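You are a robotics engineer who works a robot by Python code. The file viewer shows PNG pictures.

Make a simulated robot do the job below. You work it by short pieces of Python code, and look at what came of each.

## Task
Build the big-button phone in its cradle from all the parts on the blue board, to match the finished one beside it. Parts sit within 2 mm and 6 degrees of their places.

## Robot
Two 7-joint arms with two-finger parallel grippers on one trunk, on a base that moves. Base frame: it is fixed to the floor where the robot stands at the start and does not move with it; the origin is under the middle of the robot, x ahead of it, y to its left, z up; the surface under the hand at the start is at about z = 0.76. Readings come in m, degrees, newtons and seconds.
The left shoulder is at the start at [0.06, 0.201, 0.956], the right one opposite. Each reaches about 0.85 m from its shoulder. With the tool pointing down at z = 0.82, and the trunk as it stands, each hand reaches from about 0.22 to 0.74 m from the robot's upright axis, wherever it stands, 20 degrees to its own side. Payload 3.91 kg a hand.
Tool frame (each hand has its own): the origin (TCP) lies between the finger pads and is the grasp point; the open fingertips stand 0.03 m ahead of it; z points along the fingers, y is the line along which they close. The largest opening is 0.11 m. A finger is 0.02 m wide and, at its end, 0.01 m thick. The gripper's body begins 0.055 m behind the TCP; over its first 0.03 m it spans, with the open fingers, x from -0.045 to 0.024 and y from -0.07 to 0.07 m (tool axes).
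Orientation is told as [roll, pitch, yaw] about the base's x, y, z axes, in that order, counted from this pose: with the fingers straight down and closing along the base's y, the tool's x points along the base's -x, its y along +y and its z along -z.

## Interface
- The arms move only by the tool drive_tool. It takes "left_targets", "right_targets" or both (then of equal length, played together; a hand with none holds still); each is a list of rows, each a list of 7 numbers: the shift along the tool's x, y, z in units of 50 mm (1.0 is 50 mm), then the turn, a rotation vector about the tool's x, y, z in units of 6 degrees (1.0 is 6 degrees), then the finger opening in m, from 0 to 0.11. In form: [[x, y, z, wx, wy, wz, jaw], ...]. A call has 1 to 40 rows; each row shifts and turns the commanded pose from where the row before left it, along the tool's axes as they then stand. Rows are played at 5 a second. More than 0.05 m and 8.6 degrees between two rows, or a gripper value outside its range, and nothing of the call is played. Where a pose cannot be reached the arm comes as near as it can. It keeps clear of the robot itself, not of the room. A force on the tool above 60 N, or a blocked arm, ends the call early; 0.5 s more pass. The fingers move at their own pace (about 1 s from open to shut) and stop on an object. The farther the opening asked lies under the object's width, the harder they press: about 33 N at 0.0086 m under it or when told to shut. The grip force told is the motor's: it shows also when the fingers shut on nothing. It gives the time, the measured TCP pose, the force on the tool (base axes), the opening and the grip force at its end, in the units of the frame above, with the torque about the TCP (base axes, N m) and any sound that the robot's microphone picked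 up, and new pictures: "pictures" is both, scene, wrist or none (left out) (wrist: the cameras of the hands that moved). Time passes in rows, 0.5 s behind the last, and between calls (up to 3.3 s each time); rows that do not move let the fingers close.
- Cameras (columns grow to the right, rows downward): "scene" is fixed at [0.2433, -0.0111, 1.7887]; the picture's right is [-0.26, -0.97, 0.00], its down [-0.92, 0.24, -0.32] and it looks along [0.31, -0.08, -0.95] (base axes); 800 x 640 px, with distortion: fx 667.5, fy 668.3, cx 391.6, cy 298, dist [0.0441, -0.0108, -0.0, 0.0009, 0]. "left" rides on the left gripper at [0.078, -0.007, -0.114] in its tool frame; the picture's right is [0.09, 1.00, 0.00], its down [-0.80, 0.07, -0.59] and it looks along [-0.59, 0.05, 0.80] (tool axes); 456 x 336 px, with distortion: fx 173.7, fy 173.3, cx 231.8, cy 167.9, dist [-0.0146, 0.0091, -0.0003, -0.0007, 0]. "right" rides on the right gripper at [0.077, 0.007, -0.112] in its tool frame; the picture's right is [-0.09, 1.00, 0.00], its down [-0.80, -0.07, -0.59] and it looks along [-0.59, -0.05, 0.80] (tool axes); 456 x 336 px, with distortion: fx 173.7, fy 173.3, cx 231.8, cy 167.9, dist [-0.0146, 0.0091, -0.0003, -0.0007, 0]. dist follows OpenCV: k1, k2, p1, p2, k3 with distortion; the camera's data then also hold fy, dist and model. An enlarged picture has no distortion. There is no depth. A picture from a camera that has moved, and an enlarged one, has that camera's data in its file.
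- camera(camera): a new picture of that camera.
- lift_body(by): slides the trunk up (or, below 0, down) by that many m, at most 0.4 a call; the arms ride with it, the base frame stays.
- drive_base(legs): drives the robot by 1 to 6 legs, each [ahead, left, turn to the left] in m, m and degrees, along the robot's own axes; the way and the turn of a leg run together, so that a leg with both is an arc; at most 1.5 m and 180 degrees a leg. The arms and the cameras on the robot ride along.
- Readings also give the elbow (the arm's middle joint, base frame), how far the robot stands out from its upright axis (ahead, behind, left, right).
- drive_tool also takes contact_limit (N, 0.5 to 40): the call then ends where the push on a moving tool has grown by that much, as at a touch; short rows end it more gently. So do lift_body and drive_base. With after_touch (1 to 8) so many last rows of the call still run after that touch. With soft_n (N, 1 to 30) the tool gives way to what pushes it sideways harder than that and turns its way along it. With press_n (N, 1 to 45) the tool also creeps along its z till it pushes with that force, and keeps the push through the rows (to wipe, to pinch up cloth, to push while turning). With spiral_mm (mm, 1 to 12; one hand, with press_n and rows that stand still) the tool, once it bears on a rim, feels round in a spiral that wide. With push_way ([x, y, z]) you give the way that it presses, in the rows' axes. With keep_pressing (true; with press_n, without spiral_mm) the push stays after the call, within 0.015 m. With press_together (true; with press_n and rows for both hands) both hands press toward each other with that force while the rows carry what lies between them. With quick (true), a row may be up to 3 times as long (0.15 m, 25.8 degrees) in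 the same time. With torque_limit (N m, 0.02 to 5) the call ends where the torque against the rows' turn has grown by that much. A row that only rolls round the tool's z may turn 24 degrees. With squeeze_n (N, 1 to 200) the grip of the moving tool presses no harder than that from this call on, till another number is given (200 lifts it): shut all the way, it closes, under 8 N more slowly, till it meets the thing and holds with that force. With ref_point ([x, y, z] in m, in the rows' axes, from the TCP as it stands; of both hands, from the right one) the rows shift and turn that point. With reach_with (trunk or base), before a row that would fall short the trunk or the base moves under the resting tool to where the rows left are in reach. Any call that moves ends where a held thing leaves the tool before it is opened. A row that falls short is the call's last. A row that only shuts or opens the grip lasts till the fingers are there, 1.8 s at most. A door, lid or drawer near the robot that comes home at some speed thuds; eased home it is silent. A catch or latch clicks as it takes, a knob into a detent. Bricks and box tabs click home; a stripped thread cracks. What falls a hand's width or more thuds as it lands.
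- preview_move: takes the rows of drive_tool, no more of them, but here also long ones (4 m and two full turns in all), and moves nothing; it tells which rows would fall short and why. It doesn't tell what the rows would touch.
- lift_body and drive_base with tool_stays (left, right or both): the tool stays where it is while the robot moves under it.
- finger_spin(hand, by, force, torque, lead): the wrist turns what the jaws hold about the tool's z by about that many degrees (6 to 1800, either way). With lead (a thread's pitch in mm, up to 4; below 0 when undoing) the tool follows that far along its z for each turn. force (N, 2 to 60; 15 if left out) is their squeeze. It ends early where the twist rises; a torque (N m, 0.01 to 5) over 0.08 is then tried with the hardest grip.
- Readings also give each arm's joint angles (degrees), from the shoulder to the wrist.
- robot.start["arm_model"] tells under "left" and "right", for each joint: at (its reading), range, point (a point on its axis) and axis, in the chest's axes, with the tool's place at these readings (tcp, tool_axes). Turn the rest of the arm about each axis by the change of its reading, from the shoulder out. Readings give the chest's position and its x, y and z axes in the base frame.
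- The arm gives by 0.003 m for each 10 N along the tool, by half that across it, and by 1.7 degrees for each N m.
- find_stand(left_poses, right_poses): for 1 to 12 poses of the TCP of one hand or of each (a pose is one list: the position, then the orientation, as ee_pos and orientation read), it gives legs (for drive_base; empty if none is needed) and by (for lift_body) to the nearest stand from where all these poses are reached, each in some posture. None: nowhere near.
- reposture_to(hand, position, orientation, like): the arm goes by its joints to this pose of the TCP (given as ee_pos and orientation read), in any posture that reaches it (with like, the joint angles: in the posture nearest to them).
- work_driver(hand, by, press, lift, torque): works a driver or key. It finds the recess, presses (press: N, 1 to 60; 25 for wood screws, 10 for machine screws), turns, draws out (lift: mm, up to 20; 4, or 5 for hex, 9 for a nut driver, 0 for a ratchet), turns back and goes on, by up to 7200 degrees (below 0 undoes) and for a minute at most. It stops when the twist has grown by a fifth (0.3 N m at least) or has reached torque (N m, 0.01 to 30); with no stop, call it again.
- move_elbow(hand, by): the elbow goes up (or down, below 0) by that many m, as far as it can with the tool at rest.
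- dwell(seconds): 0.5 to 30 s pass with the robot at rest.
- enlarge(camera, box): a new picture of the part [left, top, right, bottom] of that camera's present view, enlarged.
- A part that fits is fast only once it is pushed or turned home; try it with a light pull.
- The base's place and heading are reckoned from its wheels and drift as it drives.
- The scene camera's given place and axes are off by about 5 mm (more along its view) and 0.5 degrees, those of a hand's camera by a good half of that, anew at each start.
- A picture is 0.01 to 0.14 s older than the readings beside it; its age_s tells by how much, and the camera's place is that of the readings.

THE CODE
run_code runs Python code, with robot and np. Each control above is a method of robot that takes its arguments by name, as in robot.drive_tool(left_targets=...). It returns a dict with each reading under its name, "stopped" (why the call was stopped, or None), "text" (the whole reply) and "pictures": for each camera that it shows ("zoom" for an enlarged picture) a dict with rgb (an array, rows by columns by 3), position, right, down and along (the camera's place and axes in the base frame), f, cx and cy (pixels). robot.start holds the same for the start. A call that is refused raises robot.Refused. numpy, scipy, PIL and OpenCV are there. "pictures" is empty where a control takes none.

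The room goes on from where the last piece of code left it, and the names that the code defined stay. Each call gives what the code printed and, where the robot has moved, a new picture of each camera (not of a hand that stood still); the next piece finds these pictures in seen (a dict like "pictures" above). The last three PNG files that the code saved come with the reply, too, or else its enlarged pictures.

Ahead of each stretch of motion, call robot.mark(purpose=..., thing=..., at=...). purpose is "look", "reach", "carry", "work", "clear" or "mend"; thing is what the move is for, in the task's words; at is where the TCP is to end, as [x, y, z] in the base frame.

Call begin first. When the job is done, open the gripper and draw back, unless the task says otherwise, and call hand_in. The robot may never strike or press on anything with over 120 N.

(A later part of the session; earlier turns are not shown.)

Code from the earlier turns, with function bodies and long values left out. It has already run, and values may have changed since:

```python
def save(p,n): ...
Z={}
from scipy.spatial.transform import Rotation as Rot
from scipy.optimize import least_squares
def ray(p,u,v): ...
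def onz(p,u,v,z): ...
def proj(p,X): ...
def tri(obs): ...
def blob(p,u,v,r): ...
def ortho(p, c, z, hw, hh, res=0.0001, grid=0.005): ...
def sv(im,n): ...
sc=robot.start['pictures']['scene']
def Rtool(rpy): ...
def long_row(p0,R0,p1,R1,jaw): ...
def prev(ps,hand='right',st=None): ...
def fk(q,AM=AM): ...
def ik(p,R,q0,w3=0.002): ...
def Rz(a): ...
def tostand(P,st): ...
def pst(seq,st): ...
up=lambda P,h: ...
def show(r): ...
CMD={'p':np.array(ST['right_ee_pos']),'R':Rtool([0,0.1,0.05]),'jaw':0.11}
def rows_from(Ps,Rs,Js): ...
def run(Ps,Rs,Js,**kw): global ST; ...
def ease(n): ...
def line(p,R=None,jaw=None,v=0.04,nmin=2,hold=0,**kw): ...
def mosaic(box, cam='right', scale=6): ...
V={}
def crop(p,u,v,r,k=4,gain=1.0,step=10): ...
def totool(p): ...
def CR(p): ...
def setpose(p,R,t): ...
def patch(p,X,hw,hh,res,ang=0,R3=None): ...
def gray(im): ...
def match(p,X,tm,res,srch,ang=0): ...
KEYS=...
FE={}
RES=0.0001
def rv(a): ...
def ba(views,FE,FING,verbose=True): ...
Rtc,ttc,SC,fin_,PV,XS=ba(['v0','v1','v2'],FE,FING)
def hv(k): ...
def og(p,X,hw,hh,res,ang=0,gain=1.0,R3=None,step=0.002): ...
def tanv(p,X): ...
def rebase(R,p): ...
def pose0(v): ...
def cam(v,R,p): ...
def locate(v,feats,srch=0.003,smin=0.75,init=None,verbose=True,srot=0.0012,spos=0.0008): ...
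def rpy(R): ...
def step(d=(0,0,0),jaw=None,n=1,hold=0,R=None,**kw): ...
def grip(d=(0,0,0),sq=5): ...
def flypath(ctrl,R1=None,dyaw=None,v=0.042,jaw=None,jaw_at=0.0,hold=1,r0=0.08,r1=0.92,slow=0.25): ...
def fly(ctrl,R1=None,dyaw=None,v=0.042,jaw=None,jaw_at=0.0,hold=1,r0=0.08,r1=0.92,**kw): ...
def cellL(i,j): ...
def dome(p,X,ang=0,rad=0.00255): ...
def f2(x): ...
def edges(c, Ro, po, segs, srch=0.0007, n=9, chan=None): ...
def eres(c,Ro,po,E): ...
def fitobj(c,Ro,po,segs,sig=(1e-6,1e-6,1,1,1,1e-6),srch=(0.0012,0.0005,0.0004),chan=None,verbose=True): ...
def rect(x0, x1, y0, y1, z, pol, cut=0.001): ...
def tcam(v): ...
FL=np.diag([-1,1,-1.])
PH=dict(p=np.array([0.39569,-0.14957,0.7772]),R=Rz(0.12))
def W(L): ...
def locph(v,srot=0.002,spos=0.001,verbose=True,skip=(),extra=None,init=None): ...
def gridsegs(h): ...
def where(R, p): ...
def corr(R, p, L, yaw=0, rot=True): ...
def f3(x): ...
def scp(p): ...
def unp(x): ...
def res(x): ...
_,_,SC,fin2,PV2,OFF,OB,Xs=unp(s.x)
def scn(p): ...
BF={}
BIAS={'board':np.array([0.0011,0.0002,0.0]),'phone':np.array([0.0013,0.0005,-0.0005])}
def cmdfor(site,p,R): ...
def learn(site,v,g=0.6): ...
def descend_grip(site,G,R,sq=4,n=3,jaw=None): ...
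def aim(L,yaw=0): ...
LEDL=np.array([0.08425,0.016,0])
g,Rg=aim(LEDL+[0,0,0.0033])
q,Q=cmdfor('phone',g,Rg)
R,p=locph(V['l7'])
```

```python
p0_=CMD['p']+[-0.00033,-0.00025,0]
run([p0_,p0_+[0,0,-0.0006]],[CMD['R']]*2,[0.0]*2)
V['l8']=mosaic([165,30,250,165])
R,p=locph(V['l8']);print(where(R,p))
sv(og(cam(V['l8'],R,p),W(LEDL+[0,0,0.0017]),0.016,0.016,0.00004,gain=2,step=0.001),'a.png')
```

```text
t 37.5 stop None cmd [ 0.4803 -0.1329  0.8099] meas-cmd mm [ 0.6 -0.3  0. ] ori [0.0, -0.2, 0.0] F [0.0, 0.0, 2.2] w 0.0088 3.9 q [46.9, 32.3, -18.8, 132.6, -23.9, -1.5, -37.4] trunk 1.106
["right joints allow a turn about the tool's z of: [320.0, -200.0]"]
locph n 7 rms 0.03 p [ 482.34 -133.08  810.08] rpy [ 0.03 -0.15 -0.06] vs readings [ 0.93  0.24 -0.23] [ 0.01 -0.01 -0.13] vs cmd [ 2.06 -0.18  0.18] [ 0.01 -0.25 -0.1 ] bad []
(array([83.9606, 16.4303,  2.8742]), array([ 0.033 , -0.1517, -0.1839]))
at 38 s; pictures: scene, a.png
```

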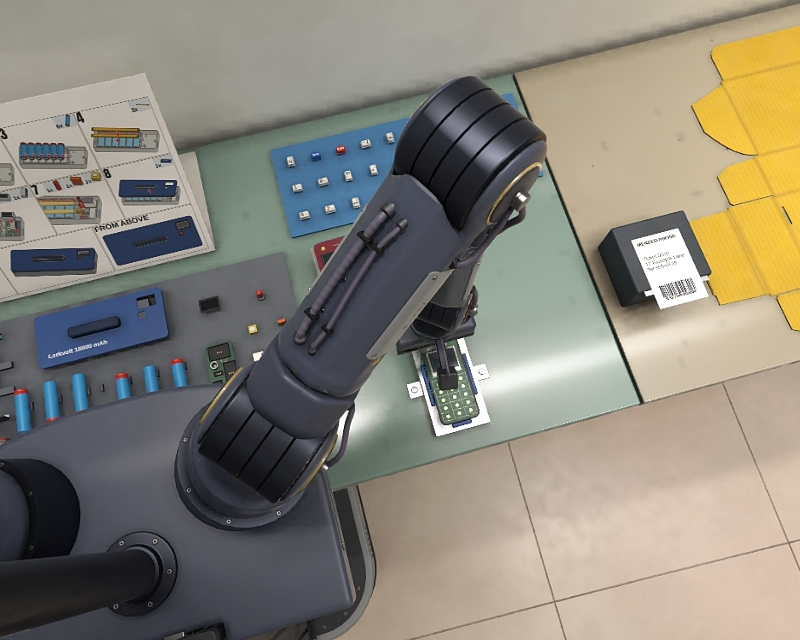

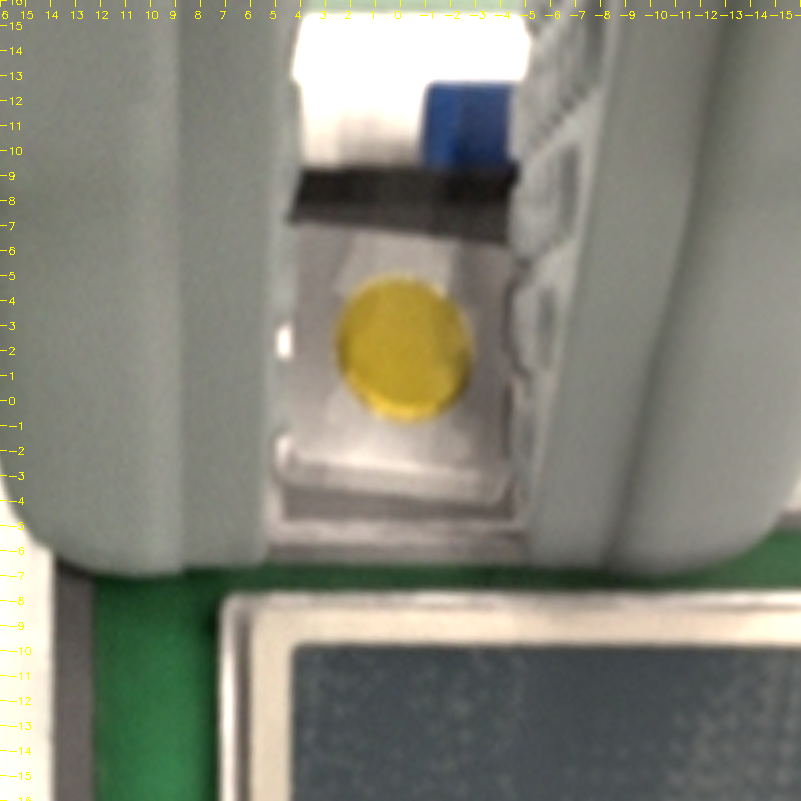

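```python
p0_=CMD['p']+[0.00015,-0.0004,0]
robot.mark(purpose='clear',thing='the LED',at=[0.482,-0.1335,0.81])
run([p0_,p0_],[CMD['R']]*2,[0.0,0.0135])
V['l9']=mosaic([165,30,270,165])
R,p=locph(V['l9']);print(where(R,p))
sv(og(cam(V['l9'],R,p),W(LEDL+[0,0,0.002]),0.016,0.016,0.00004,gain=2,step=0.001),'a.png')
```

```text
t 38.4 stop None cmd [ 0.4804 -0.1333  0.8099] meas-cmd mm [ 0.3 -0.2  0. ] ori [0.1, -0.2, 0.0] F [0.3, 0.6, 2.3] w 0.0137 0.1 q [47.0, 32.2, -18.7, 132.6, -24.0, -1.4, -37.4] trunk 1.106
["right joints allow a turn about the tool's z of: [320.0, -200.0]"]
locph n 7 rms 0.04 p [ 481.9  -132.84  810.08] rpy [ 0.1  -0.13  0.31] vs readings [ 0.71  0.76 -0.21] [ 0.   -0.01  0.24] vs cmd [1.47 0.46 0.18] [ 0.08 -0.23  0.27] bad []
(array([83.5099, 16.6892,  2.8761]), array([ 0.0983, -0.1347,  0.1851]))
at 38 s; pictures: scene, right, a.png
```

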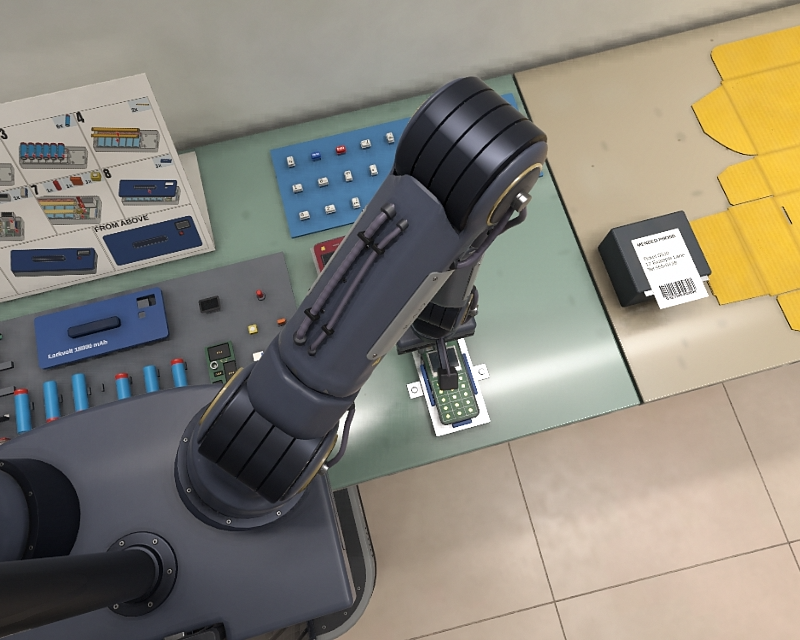

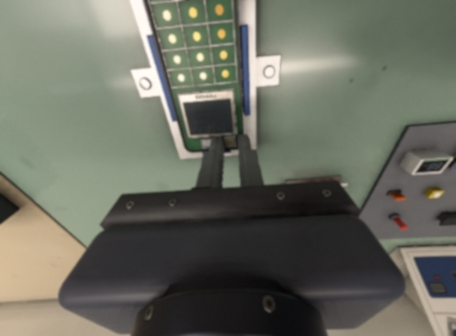

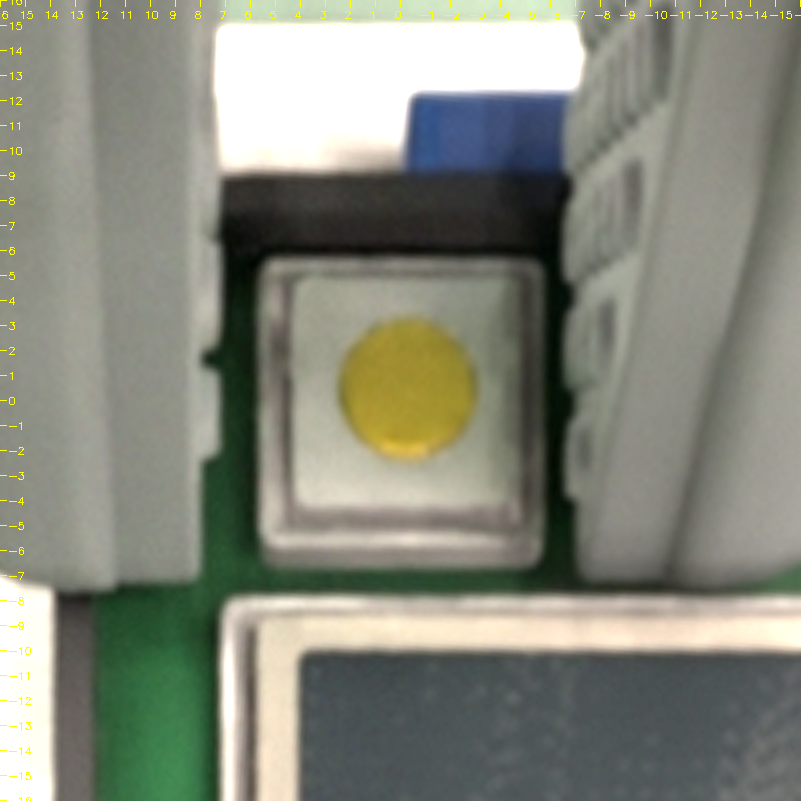

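```python
BIAS['phone']=np.array([0.0017,0.0001,0.0001])
SPK=BF.pop('spk')
G=np.array([XS['spk'][0]+0.002,XS['spk'][1],0.7737-0.0021+0.03])
robot.mark(purpose='reach',thing='the speaker',at=G.tolist())
q,Q=cmdfor('board',G+[0,0,0.008],Rtool([0,0,0]));p=CMD['p']
fly([p+[0,0,0.025],p+[0.03,-0.01,0.06],q+[-0.04,0.015,0.05],q+[0,0,0.02],q],Q,jaw=0.021,jaw_at=0.1)
V['s1']=mosaic([195,100,400,185])
R,p=locate(V['s1'],BF);learn('board',V['s1'])
c=cam(V['s1'],R,p)
print(match(c,SPK['X'],SPK['tm'],RES,0.002),SPK['X'])
sv(V['s1']['rgb'],'a.png')
Z['s']=robot.enlarge(camera='scene',box=[412,328,478,385])['pictures']['zoom'];save(Z['s'],'b.png')
```

```text
t 41.4 stop None cmd [ 0.8113 -0.2306  0.8091] meas-cmd mm [ 0.6 -1.9 -0.2] ori [0.1, -0.1, 0.0] F [0.1, 0.1, -0.9] w 0.0208 0.1 q [32.2, 57.7, -7.9, 62.9, -12.5, 48.4, -28.4] trunk 1.1048
["right joints allow a turn about the tool's z of: [230.0, -160.0]"]
locate n 6 rms px 0.22 p [ 811.42 -231.87  807.93] rpy [ 0.11 -0.03  0.  ] vs readings [-0.31 -0.06 -0.3 ] [-0.02 -0.05 -0.  ] vs cmd [ 0.15 -1.31 -1.14] bad []
(array([221.2839, 247.9015]), 0.9740728139877319, array([ 0.8105, -0.2306,  0.7737])) [ 0.8105 -0.2307  0.7737]
at 41 s; pictures: scene, right, a.png, b.png
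```

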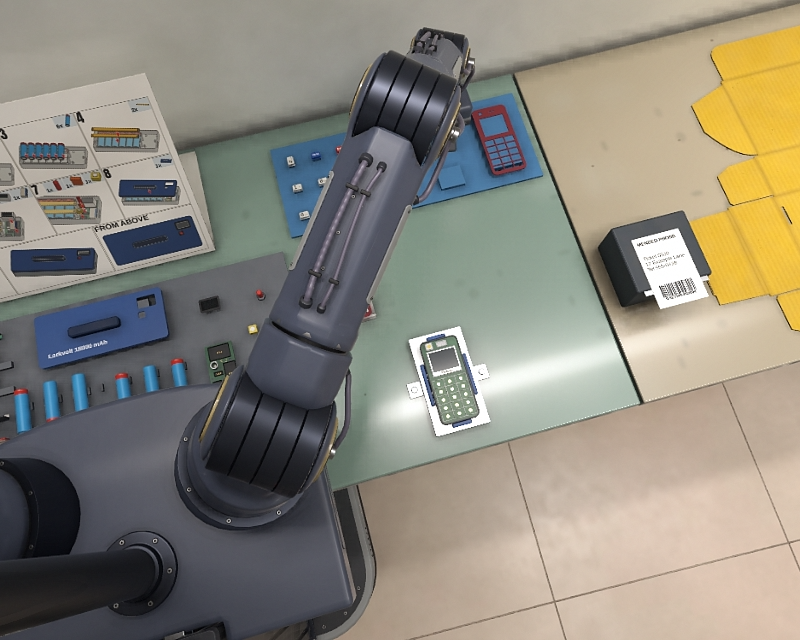

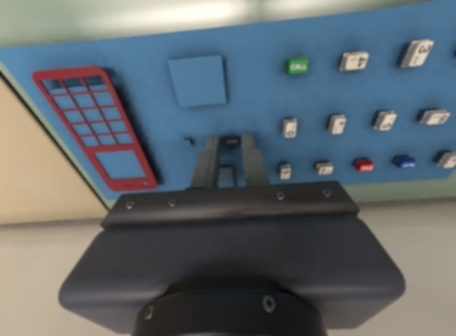

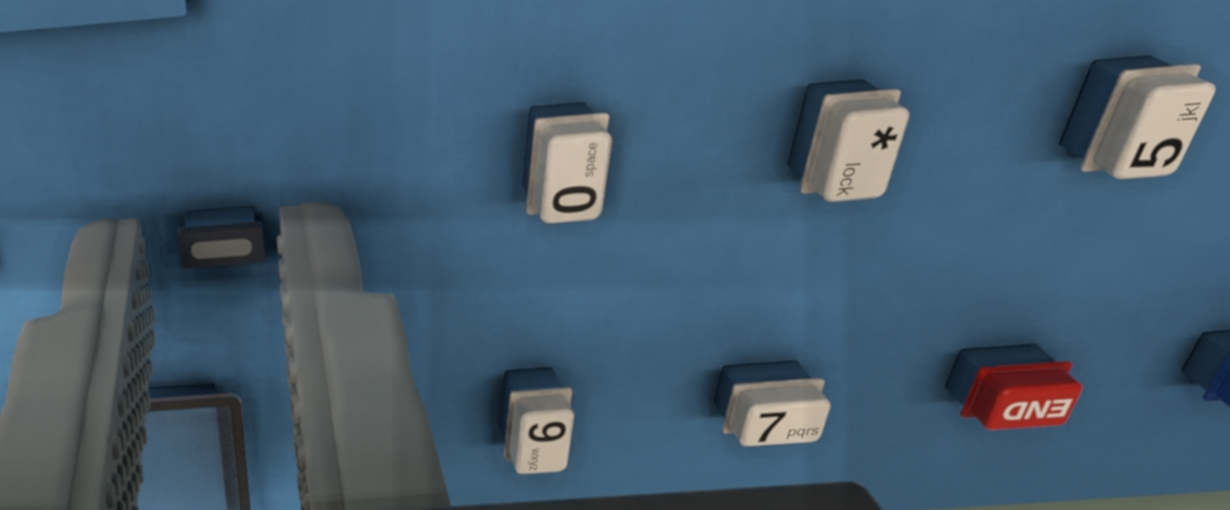

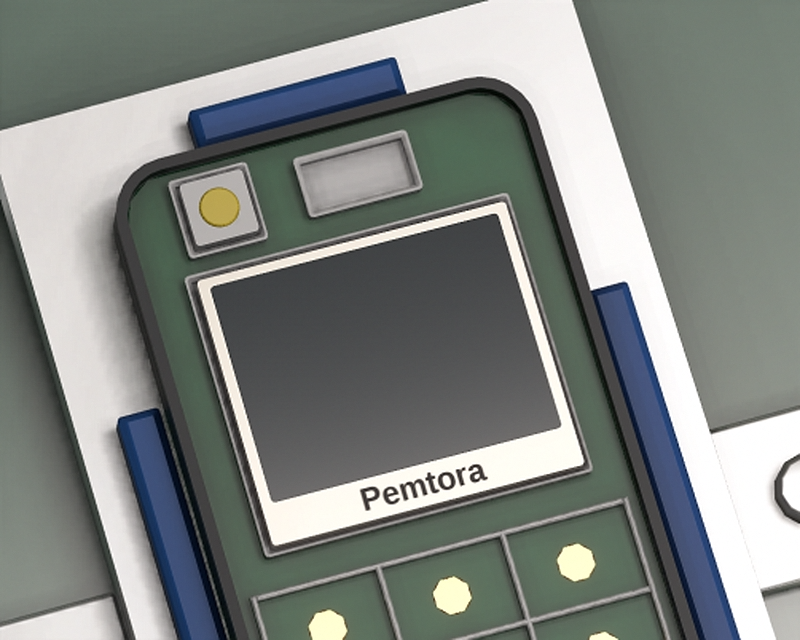

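```python
def setbias(site,v,g=0.85):
    R,p=v['T'];e=p-v['cmdp'];m=MEAN[site]
    BIAS[site]=m+g*(e-m)
MEAN={'board':np.array([0.0009,-0.0003,0.0]),'phone':np.array([0.0014,0.0,-0.0002])}
setbias('board',V['s1'],0.75)
def descend_grip(site,G,R,w,sq=8,n=2):
    q,Q=cmdfor(site,G,R);p=CMD['p'];r_=Rot.from_matrix(Q@CMD['R'].T).as_rotvec();s=ease(n)
    return run([p+(q-p)*k for k in s]+[q],[rv(r_*k)@CMD['R'] for k in s]+[Q],[CMD['jaw']]*n+[w],squeeze_n=sq)
descend_grip('board',G,Rtool([0,0,0]),0.0128)
V['s2']=mosaic([195,100,400,185])
R,p=locate(V['s2'],BF);learn('board',V['s2'],0)
c=cam(V['s2'],R,p)
uv,s_,Y=match(c,SPK['X'],SPK['tm'],RES,0.002);print(s_,(Y-SPK['X'])*1000,'in tool',R.T@(Y-p)*1000)
sv(og(c,SPK['X'],0.016,0.014,0.00004,gain=2.5,step=0.001),'a.png')
```

```text
t 42.9 stop None cmd [ 0.8121 -0.2297  0.8025] meas-cmd mm [-0.7 -1.3  0.2] ori [0.1, -0.3, 0.0] F [0.4, -0.2, 1.1] w 0.0146 0.2 q [32.3, 58.2, -7.9, 63.0, -12.5, 47.5, -28.3] trunk 1.1048
["right joints allow a turn about the tool's z of: [230.0, -160.0]"]
locate n 6 rms px 0.22 p [ 812.34 -230.34  802.78] rpy [ 0.06 -0.37  0.01] vs readings [0.8  0.36 0.09] [-0.01 -0.04 -0.  ] vs cmd [ 0.21 -0.68  0.32] bad []
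0.9403790831565857 [-0.0046  0.1987  0.    ] in tool [ 2.0658 -0.2028 29.0175]
at 43 s; pictures: scene, right, a.png
```

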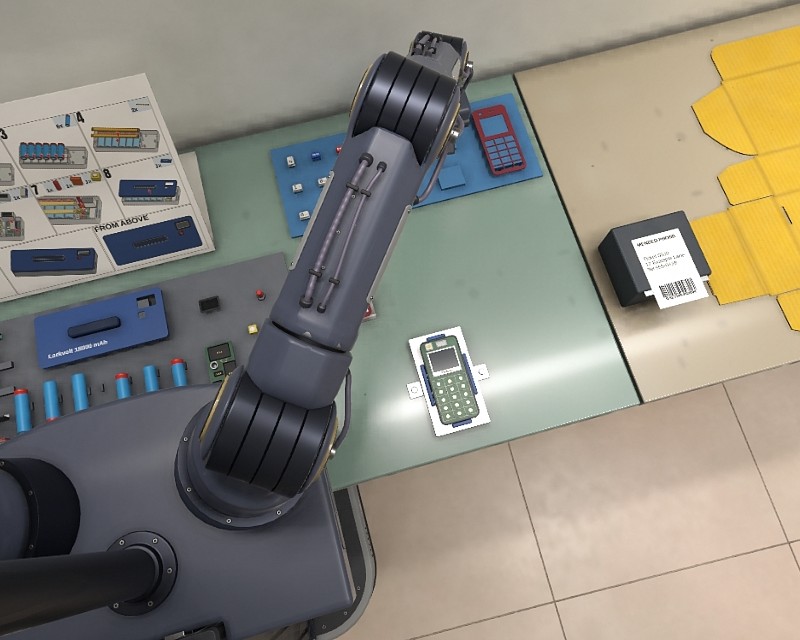

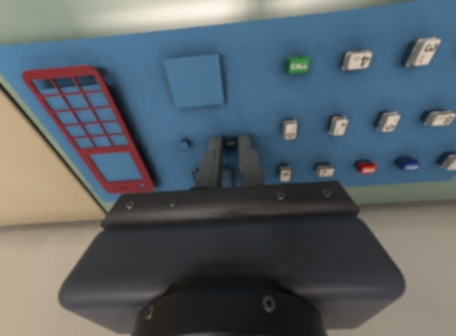

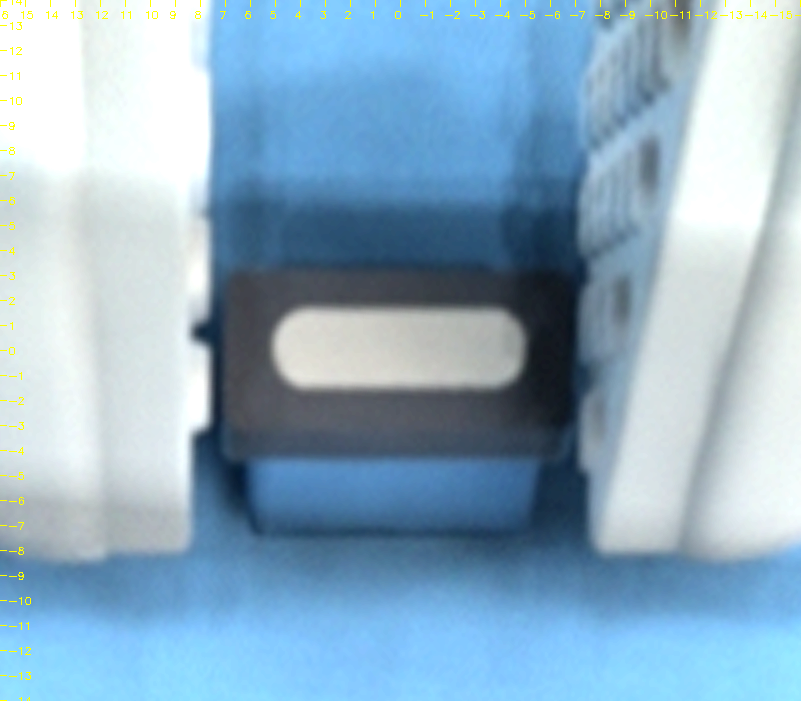

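```python
p0_=CMD['p']+[0,-0.0002,-0.0010]
run([p0_,p0_],[CMD['R']]*2,[CMD['jaw'],0.0],squeeze_n=2)
V['s3']=mosaic([195,100,400,185])
R,p=locate(V['s3'],BF);learn('board',V['s3'],0)
c=cam(V['s3'],R,p)
uv,s_,Y=match(c,SPK['X'],SPK['tm'],RES,0.002);print(s_,(Y-SPK['X'])*1000,'in tool',R.T@(Y-p)*1000)
sv(og(c,SPK['X'],0.016,0.014,0.00004,gain=2.5,step=0.001),'a.png')
```

```text
t 43.4 stop None cmd [ 0.8121 -0.2299  0.8015] meas-cmd mm [ 0.5 -1.4  1.8] ori [0.2, -0.3, 0.0] F [0.0, 0.7, 0.0] w 0.0133 9.4 q [32.4, 58.3, -7.8, 62.8, -12.4, 47.6, -28.4] trunk 1.1048
["right joints allow a turn about the tool's z of: [230.0, -160.0]"]
locate n 5 rms px 0.26 p [ 812.4  -230.81  801.84] rpy [ 0.18 -0.36  0.03] vs readings [-0.31  0.26 -0.9 ] [-0.01 -0.01 -0.09] vs cmd [ 0.26 -0.95  0.39] bad []
0.9373540282249451 [0.0159 0.0742 0.    ] in tool [ 2.0879  0.0795 28.0857]
at 43 s; pictures: scene, a.png
```

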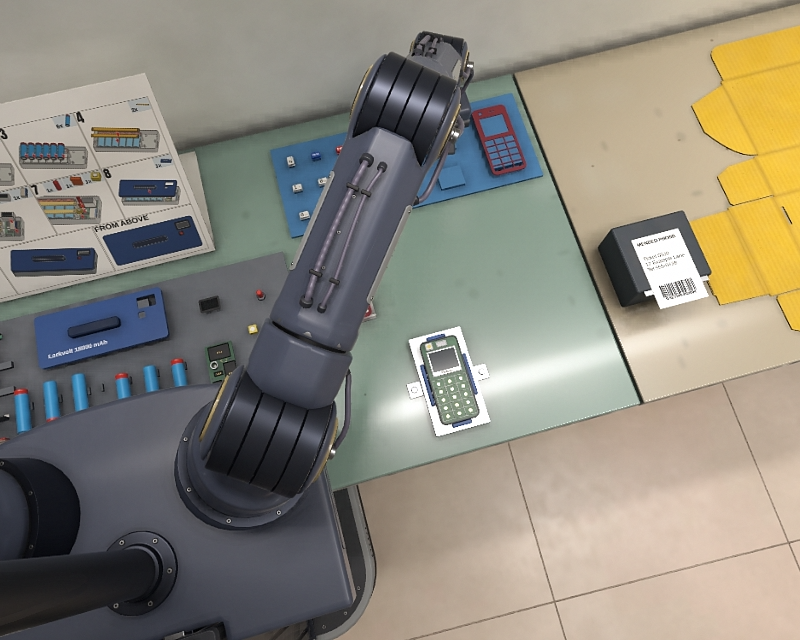

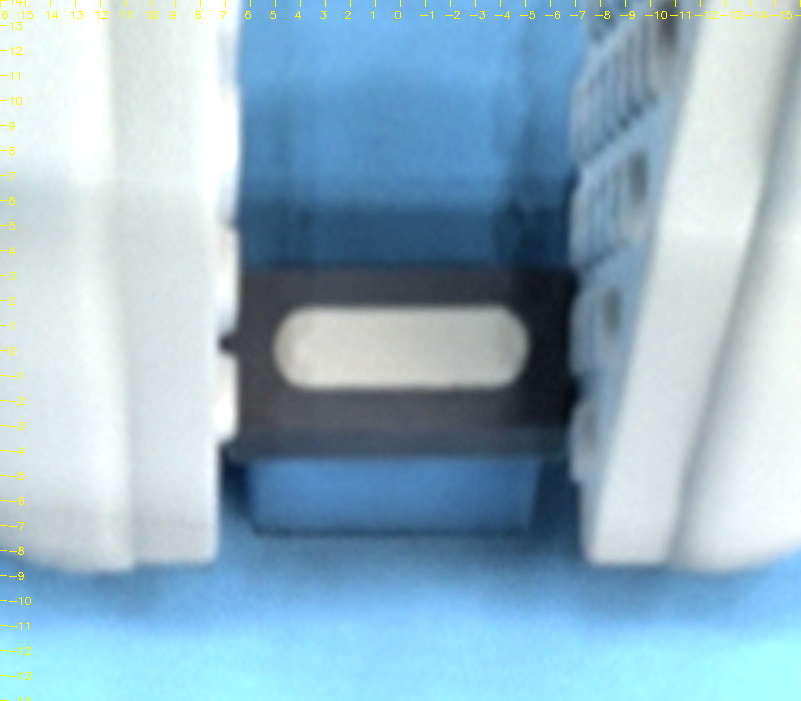

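```python
HELD=dict(R=R.T.copy(),p=R.T@(Y-p));Xs_=HELD['p'].copy()
SPKL=np.array([0.08425,-0.004,0])
robot.mark(purpose='carry',thing='the speaker',at=[0.482,-0.1535,0.81])
r=step([0,0,0.002],n=2)
if r['right_grip_force']<7 and r['right_width']>0.013:
    BIAS['phone']=MEAN['phone'].copy()
    g,Rg=aim(SPKL+[0,0,0.0105]);q,Q=cmdfor('phone',g,Rg);p=CMD['p']
    fly([p+[0,0,0.02],p+[-0.03,0.01,0.055],q+[0.04,-0.01,0.05],q+[0,0,0.02],q],Q)
    V['s4']=mosaic([195,30,280,165])
    R,p=locph(V['s4']);learn('phone',V['s4'],0);print(where(R,p))
    uv,s_,Y=match(cam(V['s4'],R,p),p+R@Xs_,SPK['tm'],RES,0.002);print(s_,R.T@(Y-p)*1000)
    sv(og(cam(V['s4'],R,p),p+R@Xs_,0.016,0.014,0.00004,gain=2,step=0.001),'a.png')
```

```text
t 44.4 stop None cmd [ 0.8121 -0.2299  0.8035] meas-cmd mm [-0.1 -0.3  1.4] ori [-0.1, -0.1, -0.1] F [-0.1, -0.5, 0.3] w 0.0136 4.4 q [32.1, 58.2, -8.1, 62.9, -12.6, 47.7, -28.1] trunk 1.1048
["right joints allow a turn about the tool's z of: [230.0, -160.0]"]
t 47.1 stop None cmd [ 0.4805 -0.1536  0.816 ] meas-cmd mm [ 1.6 -0.2  1. ] ori [0.4, -0.4, 0.0] F [-1.0, 0.9, 0.1] w 0.0136 4.1 q [53.4, 29.9, -13.7, 129.6, -21.6, 3.3, -42.9] trunk 1.1037
["right joints allow a turn about the tool's z of: [310.0, -190.0]"]
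locph n 6 rms 0.05 p [ 482.32 -152.58  815.85] rpy [ 0.38 -0.48  0.36] vs readings [ 0.14  0.78 -0.61] [-0.01 -0.01  0.29] vs cmd [ 1.86  0.97 -0.14] [ 0.18 -0.22  0.29] bad []
(array([84.7693, -2.9363, 10.5524]), array([ 0.1999, -0.1224,  0.215 ]))
0.954703688621521 [ 2.155  -0.0193 28.0845]
at 47 s; pictures: scene, right, a.png
```

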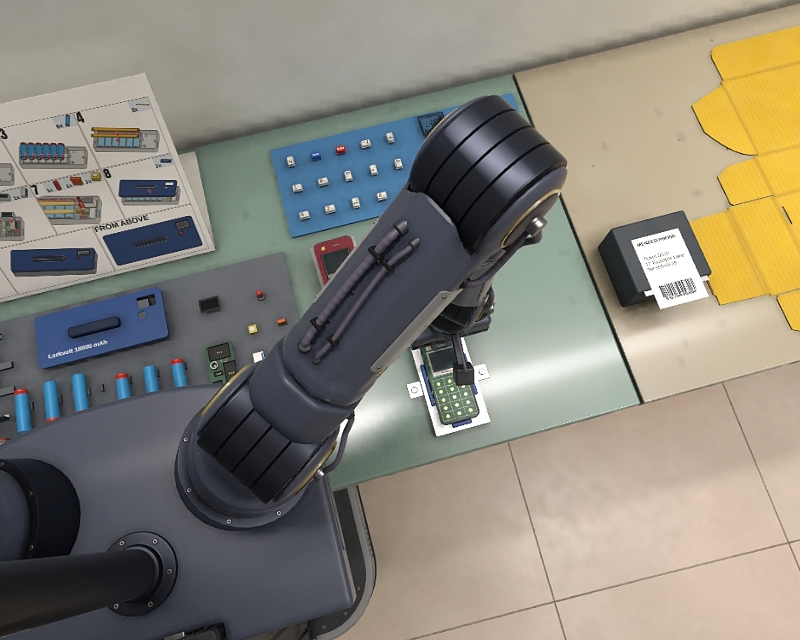

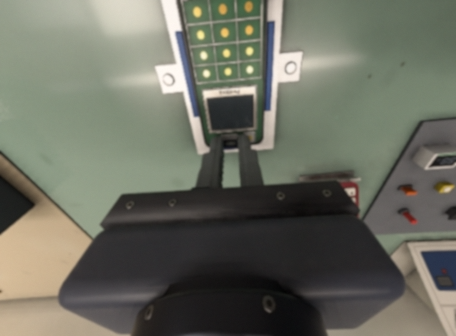

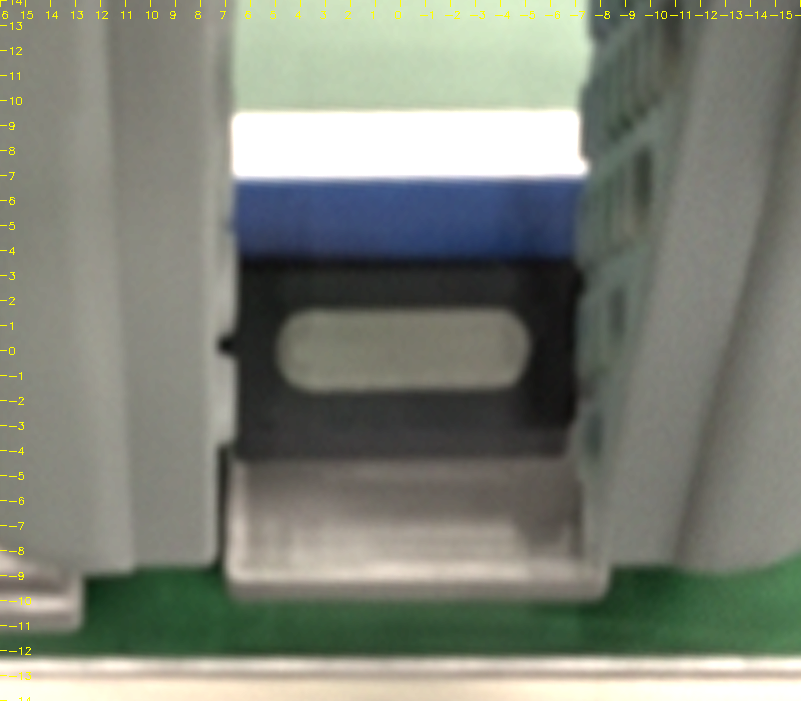

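```python
HELD['p']=np.array([0.00213,0.0,0.02808])
PH['R']=Rz(-0.15);PH['p']=PH['p']+[-0.0004,0,0]
R,p=locph(V['s4']);setbias('phone',V['s4'],0.8)
g,Rg=aim(SPKL+[0,0,0.0055]);q,Q=cmdfor('phone',g,Rg)
step(q-CMD['p'],R=Q,n=2)
V['s5']=mosaic([195,30,280,165])
R,p=locph(V['s5']);learn('phone',V['s5'],0);print(where(R,p),'tips',(p[2]-0.03-PH['p'][2])*1000)
sv(og(cam(V['s5'],R,p),W(SPKL+[0,0,0.0017]),0.016,0.014,0.00004,gain=2,step=0.001),'a.png')
```

```text
locph n 6 rms 0.03 p [ 481.91 -152.98  815.83] rpy [ 0.39 -0.48  0.11] vs readings [-0.27  0.38 -0.63] [ 0.   -0.01  0.04] vs cmd [ 1.45  0.58 -0.17] [ 0.19 -0.22  0.04] bad []
t 47.8 stop None cmd [ 0.48   -0.1543  0.811 ] meas-cmd mm [ 0.5 -0.4  0.5] ori [0.4, -0.4, 0.0] F [0.2, -0.5, 0.4] w 0.0136 4.2 q [53.9, 31.1, -13.6, 129.1, -21.7, 2.6, -42.9] trunk 1.1037
["right joints allow a turn about the tool's z of: [310.0, -190.0]"]
locph n 6 rms 0.05 p [ 481.   -154.18  810.5 ] rpy [ 0.39 -0.38  0.06] vs readings [ 0.36  0.33 -0.45] [-0.   -0.01 -0.01] vs cmd [ 0.95  0.17 -0.46] [ 0.18 -0.12  0.27] bad []
(array([83.7743, -4.201 ,  5.2099]), array([ 0.2014, -0.0208,  0.1899])) tips 3.3027906222110603
at 48 s; pictures: scene, right, a.png
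```

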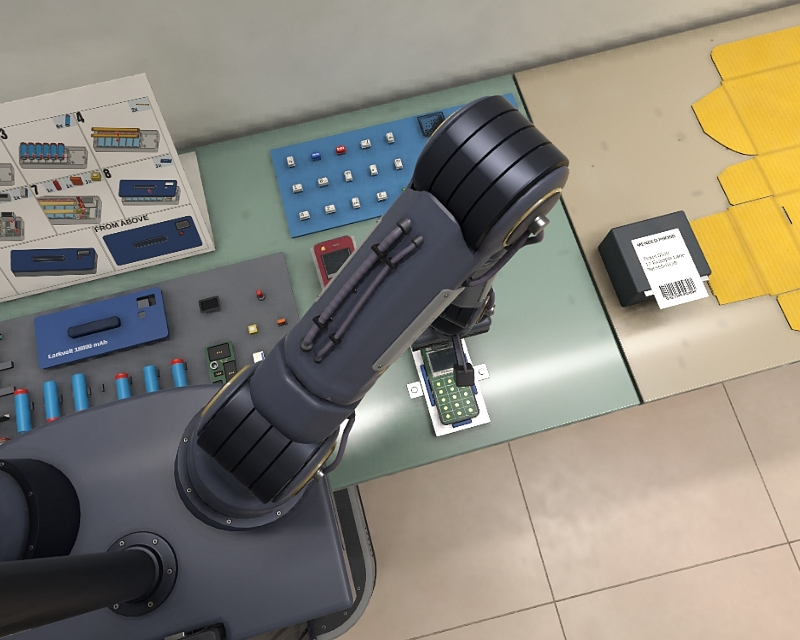

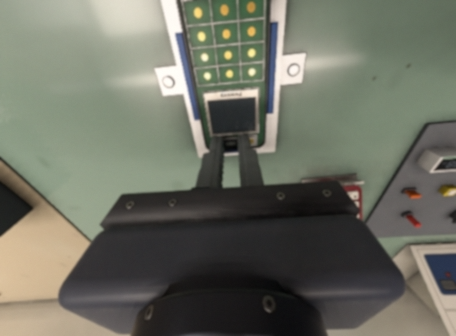

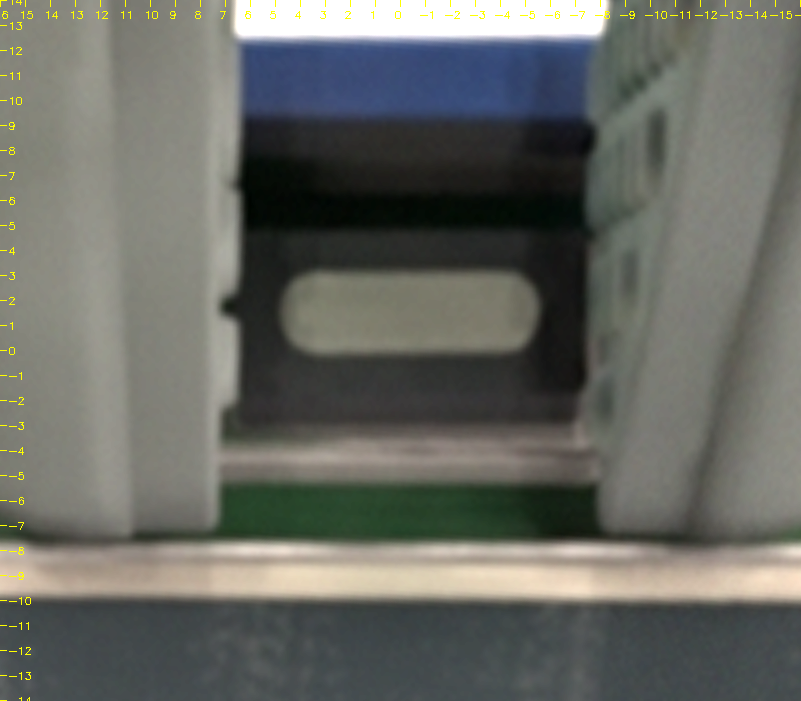

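```python
robot.mark(purpose='clear',thing='the speaker',at=[0.4815,-0.154,0.811])
step([0.00043,0.0002,0.0001],jaw=0.018,n=1)
V['s6']=mosaic([195,30,280,165])
R,p=locph(V['s6']);learn('phone',V['s6'],0);print(where(R,p),'tips',(p[2]-0.03-PH['p'][2])*1000)
sv(og(cam(V['s6'],R,p),W(SPKL+[0,0,0.0017]),0.016,0.014,0.00004,gain=2,step=0.001),'a.png')
```

```text
t 48.9 stop None cmd [ 0.4805 -0.1541  0.8111] meas-cmd mm [ 0.1 -0.5  0.4] ori [0.1, -0.5, 0.0] F [0.0, -0.5, 0.2] w 0.018 0.0 q [53.2, 31.0, -14.2, 129.4, -21.7, 2.1, -42.8] trunk 1.1037
["right joints allow a turn about the tool's z of: [310.0, -190.0]"]
locph n 6 rms 0.07 p [ 481.24 -154.06  811.17] rpy [ 0.13 -0.51  0.08] vs readings [ 0.58  0.32 -0.18] [-0.01 -0.    0.05] vs cmd [0.76 0.09 0.1 ] [-0.07 -0.25  0.29] bad []
(array([84.0798, -4.2138,  5.8718]), array([-0.0551, -0.152 ,  0.2061])) tips 3.969579381629451
at 49 s; pictures: scene, right, a.png
```

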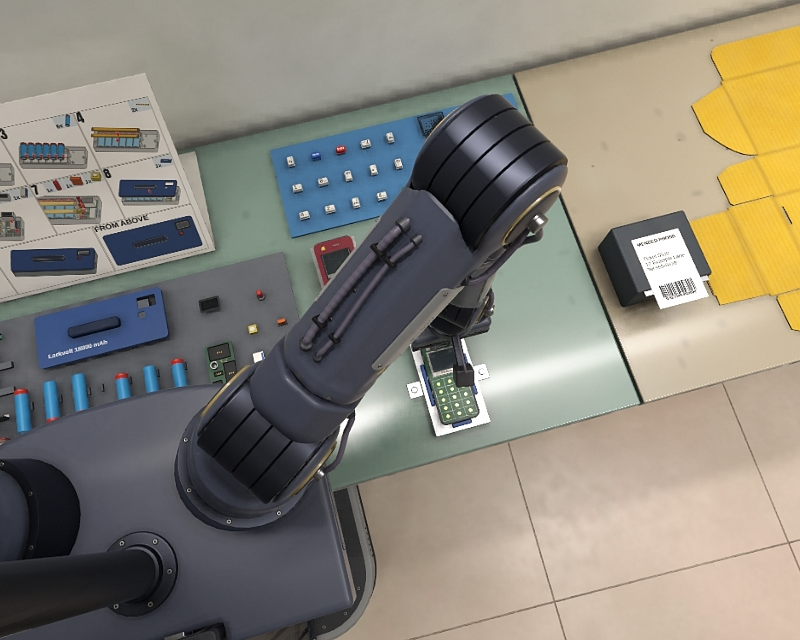

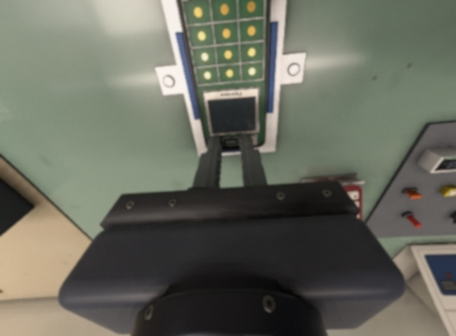

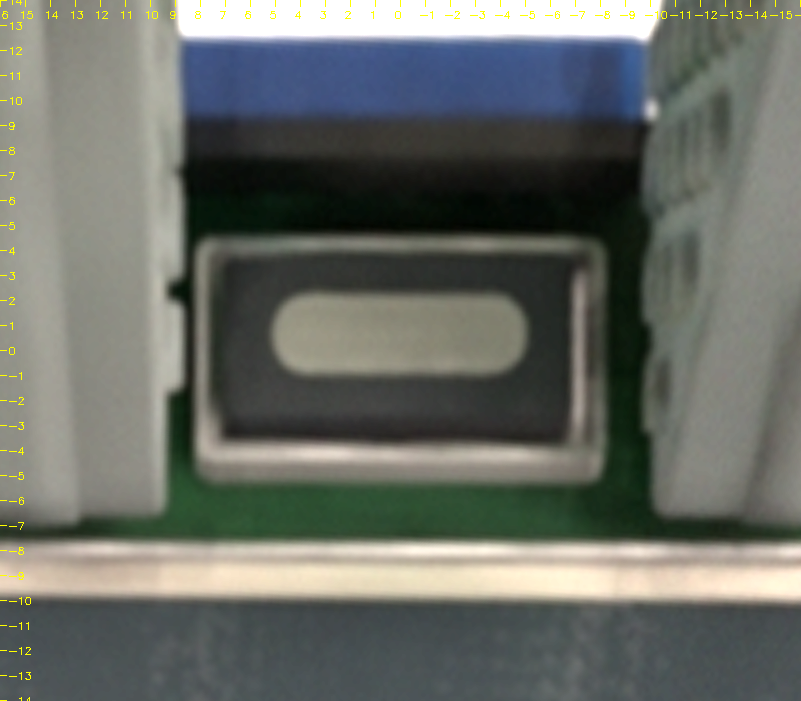

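```python
KM=np.array([0.00725,0.00475,0.0008,0.00805,0.0056,0.0056,0.0006])  # aL,aS,r,bL,bS,H,tf
def keysegs(c,Ro,po,km=None):
    aL,aS,r,bL,bS,H,tf=KM if km is None else km
    d=Ro.T@(po-c['position']);t=d[:2]/-d[2];S=[]
    for ax,(a,b,o) in enumerate([(aS,bS,aL),(aL,bL,aS)]):
        for sg in(1,-1):
            tt=t[ax]*sg;kind=None
            if tt>0.25: e=a-r*(1-np.hypot(1,tt)+tt);z=0;kind='cap';lo,hi=-o+0.002,o-0.002
            elif tt<0.08:
                e=b;z=-H if tt<0 else -H+tf;kind='fl';ob=bL if ax==0 else bS;lo,hi=-ob+0.0012,ob-0.0012
            if kind is None: continue
            if ax==0: A,B=((sg*e,lo,z),(sg*e,hi,z)) if sg>0 else ((sg*e,hi,z),(sg*e,lo,z))
            else: A,B=((hi,sg*e,z),(lo,sg*e,z)) if sg>0 else ((lo,sg*e,z),(hi,sg*e,z))
            S.append((A,B,1))
    return S
KV=[]
cams={k:cam(V[k],*V[k]['T']) for k in ['v1','v2','v3','l1','s1']};cams.update({k:scn(Z[k]) for k in['k1','k2']})
seen_={k:[n for n in KEYS if (n in V[k].get('obs',{}) or k in FE[n]['obs'])] if k in V else [n for n in KEYS if KEYS[n][0]==k] for k in cams}
seen_['v2'].remove('0');seen_['v3'].remove('0')
KC={}
for n in KEYS:
    ch=(-0.5,-0.5,1) if n=='MENU' else (-0.3,1,-1) if n=='CALL' else (1,0,-0.3)
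    c=cams[KEYS[n][0]];Ro=Rz(KEYS[n][3]);po=XS[n].copy()
    Ro,po=fitobj(c,Ro,po,keysegs(c,Ro,po),sig=(1e-6,1e-6,0.02,1,1,1e-6),srch=(0.0014,0.0006,0.0004),chan=ch,verbose=False)
    KC[n]=(Ro,po)
    if n in('MENU','CALL','END'): continue
    for k,c in cams.items():
        if n in seen_[k]:
            E=edges(c,Ro,po,keysegs(c,Ro,po),0.0005,n=3,chan=ch)
            if E: KV.append((n,k,E))
wn=[n for n in KEYS if n not in('MENU','CALL','END')]
def res(x):
    km=x[:7];r=[]
    for n,k,E in KV:
        i=wn.index(n);Ro=Rz(np.degrees(x[9+3*i]))@KC[n][0];po=KC[n][1]+[x[7+3*i],x[8+3*i],0]
        S=keysegs(cams[k],KC[n][0],KC[n][1],km)
        E2=[(e[0],(np.array(S[e[0]][0])+S[e[0]][1])/2+e[2]*np.dot(e[1]-(np.array(S[e[0]][0])+S[e[0]][1])/2,e[2]),e[2],e[3]) for e in E]
        r+=list(eres(cams[k],Ro,po,E2)/0.3)
    return np.r_[r,(km-KM)/np.array([1,1,0.5,1,1,1,0.2])/0.001]
s=least_squares(res,np.r_[KM,np.zeros(3*len(wn))],x_scale=1e-3,loss='soft_l1',max_nfev=15)
print(s.x[:7]*1000,np.sqrt(np.diag(np.linalg.inv(s.jac.T@s.jac)))[:7]*1000,np.median(np.abs(s.fun))*0.3,len(s.fun))
KM=s.x[:7].copy()
for i,n in enumerate(wn): KC[n]=(Rz(np.degrees(s.x[9+3*i]))@KC[n][0],KC[n][1]+[s.x[7+3*i],s.x[8+3*i],0])
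ims=[]
for n in KEYS:
    print(n,((KC[n][1]-XS[n])*1000).round(2),Rot.from_matrix(KC[n][0]).as_euler('xyz',degrees=True)[2].round(2))
    ims.append(og(cams[KEYS[n][0]],KC[n][1],0.011,0.011,0.00008,R3=KC[n][0]))
sv(np.vstack([np.hstack(ims[5*i:5*i+5]) for i in range(3)]),'a.png')
```

```text
[7.4245 4.9432 1.3931 8.1214 5.639  6.2578 0.4087] [0.0382 0.038  0.0841 0.0133 0.0141 0.0404 0.2805] 0.13412296753371566 382
6 [0.87 0.07 0.  ] 0.04
2 [ 0.78 -0.07  0.  ] 0.1
3 [ 1.15 -0.28  0.  ] 90.07
1 [1.19 0.17 0.  ] 0.1
8 [0.82 0.   0.  ] 0.24
5 [ 1.34 -0.4   0.  ] -89.82
* [ 1.23 -0.63  0.  ] 90.04
# [ 1.41 -0.09  0.  ] 90.04
MENU [-0.26  0.08  0.  ] 0.11
END [-0.17  0.07  0.  ] 0.91
7 [-0.28  0.02  0.  ] -179.99
4 [ 0.88 -0.44  0.  ] 0.06
CALL [-0.54  0.21  0.  ] 179.77
0 [ 0.84 -0.47  0.  ] -89.85
9 [ 1.05 -0.75  0.  ] 90.29
at 49 s; pictures: a.png
```

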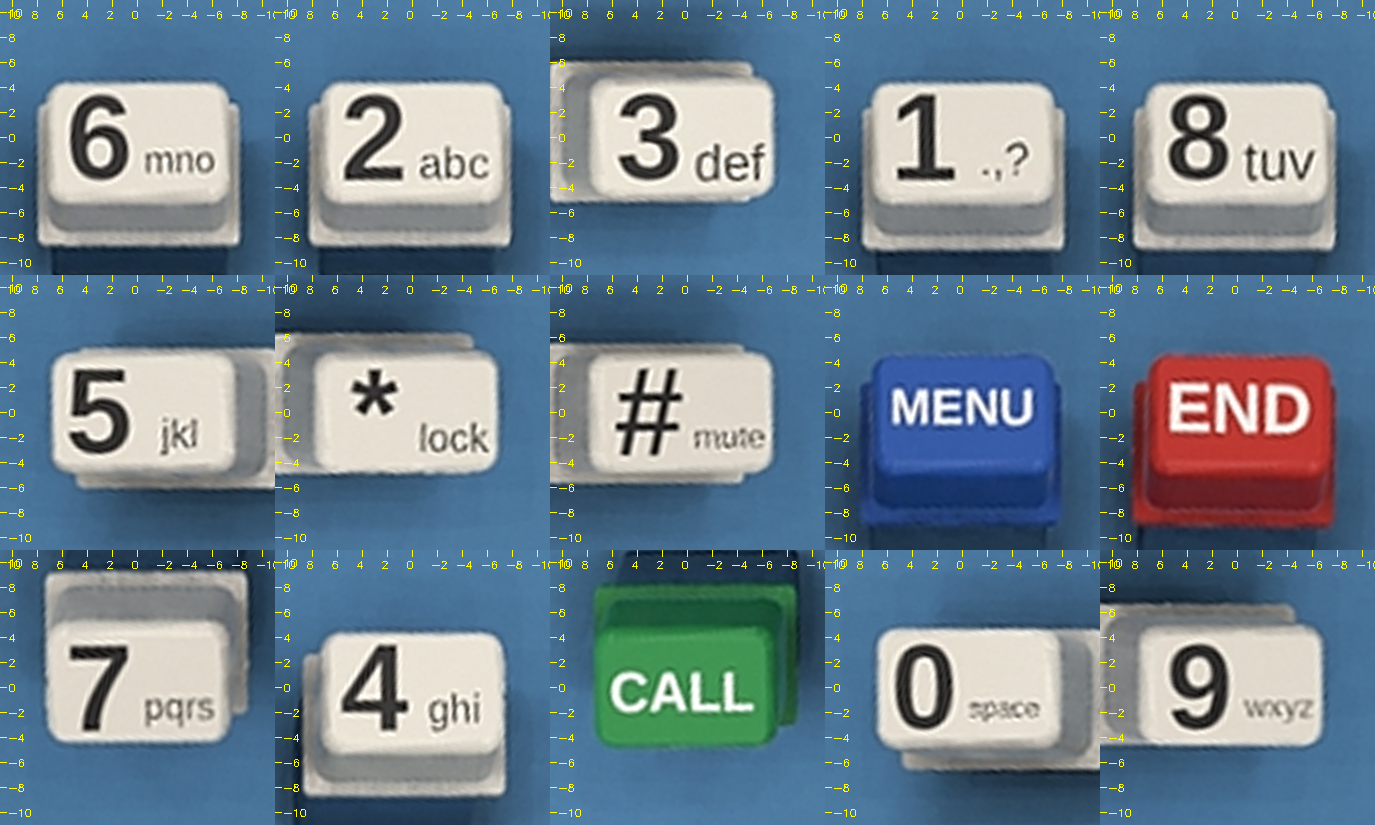

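```python
CH=lambda n:(-0.5,-0.5,1) if n=='MENU' else (-0.3,1,-1) if n=='CALL' else (1,0,-0.3)
for n in ['MENU','END','CALL']:
    for k in cams:
        if n in seen_[k] or (n=='END' and k=='s1'):
            c=cams[k];Ro=Rz(KEYS[n][3]+0.1);po=XS[n]+[0.0002,0,0]
            Ro,po=fitobj(c,Ro,po,keysegs(c,Ro,po),sig=(1e-6,1e-6,0.002,1,1,1e-6),srch=(0.001,0.0006,0.0004),chan=CH(n),verbose=False)
            print(n,k,((po-XS[n])*1000).round(2))
            if k==KEYS[n][0]: KC[n]=(Ro,po)
KT={}
for n in KEYS:
    c=cams[KEYS[n][0]];a=KEYS[n][3]+0.1
    KT[n]=dict(X=KC[n][1].copy(),ang=a,tm=patch(c,KC[n][1],0.0062,0.0037,RES,a)[0])
    g=gray(KT[n]['tm']);m=np.abs(g-np.median(g))>0.5*np.abs(g-np.median(g)).max()
    if n not in('MENU','END','CALL'): m[:,62:]=False
    m[:2]=m[-2:]=False;m[:,:3]=False
    ii,jj=np.nonzero(m);print(n,(KT[n]['X']*1000).round(2),'legend box centre',(37-(ii.min()+ii.max())/2)/10,(62-(jj.min()+jj.max())/2)/10)
BF=dict(KT)
cs=scn(Z['fin'])
print(tri([(scn(Z['fin']),447,66),(cam(V['v0'],*V['v0']['T']),0,0)]) if False else '')
```

```text
MENU k1 [ 0.09  0.01 -0.  ]
END v1 [ 0.08 -0.25  0.  ]
END s1 [ 0.08 -0.16  0.  ]
END k1 [ 0.12 -0.13 -0.  ]
CALL v1 [-0.16 -0.04 -0.  ]
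CALL v2 [-0.07 -0.12 -0.  ]
CALL v3 [-0.1  -0.16 -0.  ]
CALL k2 [-0.2   0.05  0.  ]
6 [749.59   1.39 777.62] legend box centre 0.0 3.05
2 [749.59 -42.67 777.62] legend box centre 0.0 3.15
3 [749.57 -86.67 777.62] legend box centre 0.05 3.1
1 [801.58   1.4  777.62] legend box centre 0.0 2.9
8 [802.06 -43.22 777.62] legend box centre 0.0 3.1
5 [801.58 -86.64 777.62] legend box centre 0.05 3.05
* [ 801.59 -130.65  777.63] legend box centre 1.65 3.0
# [853.57   1.42 777.63] legend box centre 0.0 3.1
MENU [853.57 -42.62 777.62] legend box centre 0.1 0.1
END [853.59 -86.59 777.62] legend box centre 0.05 0.0
7 [ 853.51 -130.63  777.62] legend box centre -0.1 3.1
4 [ 750.17 -131.57  777.62] legend box centre 0.0 3.0
CALL [ 749.46 -174.59  777.62] legend box centre 0.0 0.3
0 [ 801.56 -174.67  777.61] legend box centre 0.05 3.1
9 [ 854.11 -174.23  777.62] legend box centre 0.0 3.05
at 49 s; pictures: none, as the robot has not moved
```

```python
csc=setpose(sc,*SC)
for uv in [(200,149),(350,113),(512,75),(700,29)]: print('far edge',onz(csc,*uv,0.76))
c0=cam(V['v0'],*V['v0']['T']);c1=cam(V['v1'],*V['v1']['T'])
for uv in [(146,440),(600,416),(900,397),(600,428),(900,409)]: print('v0',onz(c0,*uv,0.76))
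for uv in [(700,852),(1000,828),(1400,800),(700,868),(1000,846),(1400,818)]: print('v1',onz(c1,*uv,0.76))
a=robot.enlarge(camera='right',box=[0,130,152,242])['pictures']['zoom'];save(a,'a.png')
a=robot.enlarge(camera='scene',box=[470,30,570,110])['pictures']['zoom'];save(a,'b.png')
a=robot.enlarge(camera='left',box=[290,60,456,200])['pictures']['zoom'];save(a,'c.png')
```

```text
far edge [0.9257 0.1473 0.76  ]
far edge [ 0.9285 -0.1209  0.76  ]
far edge [ 0.928  -0.4216  0.76  ]
far edge [ 0.9292 -0.7817  0.76  ]
v0 [ 0.9308 -0.4213  0.76  ]
v0 [ 0.9378 -0.1221  0.76  ]
v0 [0.94   0.0708 0.76  ]
v0 [ 0.9466 -0.1243  0.76  ]
v0 [0.9487 0.0702 0.76  ]
v1 [ 0.934  -0.2062  0.76  ]
v1 [ 0.9318 -0.0847  0.76  ]
v1 [0.9311 0.0717 0.76  ]
v1 [ 0.9425 -0.2077  0.76  ]
v1 [ 0.9413 -0.0847  0.76  ]
v1 [0.9404 0.0738 0.76  ]
at 49 s; pictures: a.png, b.png, c.png
```

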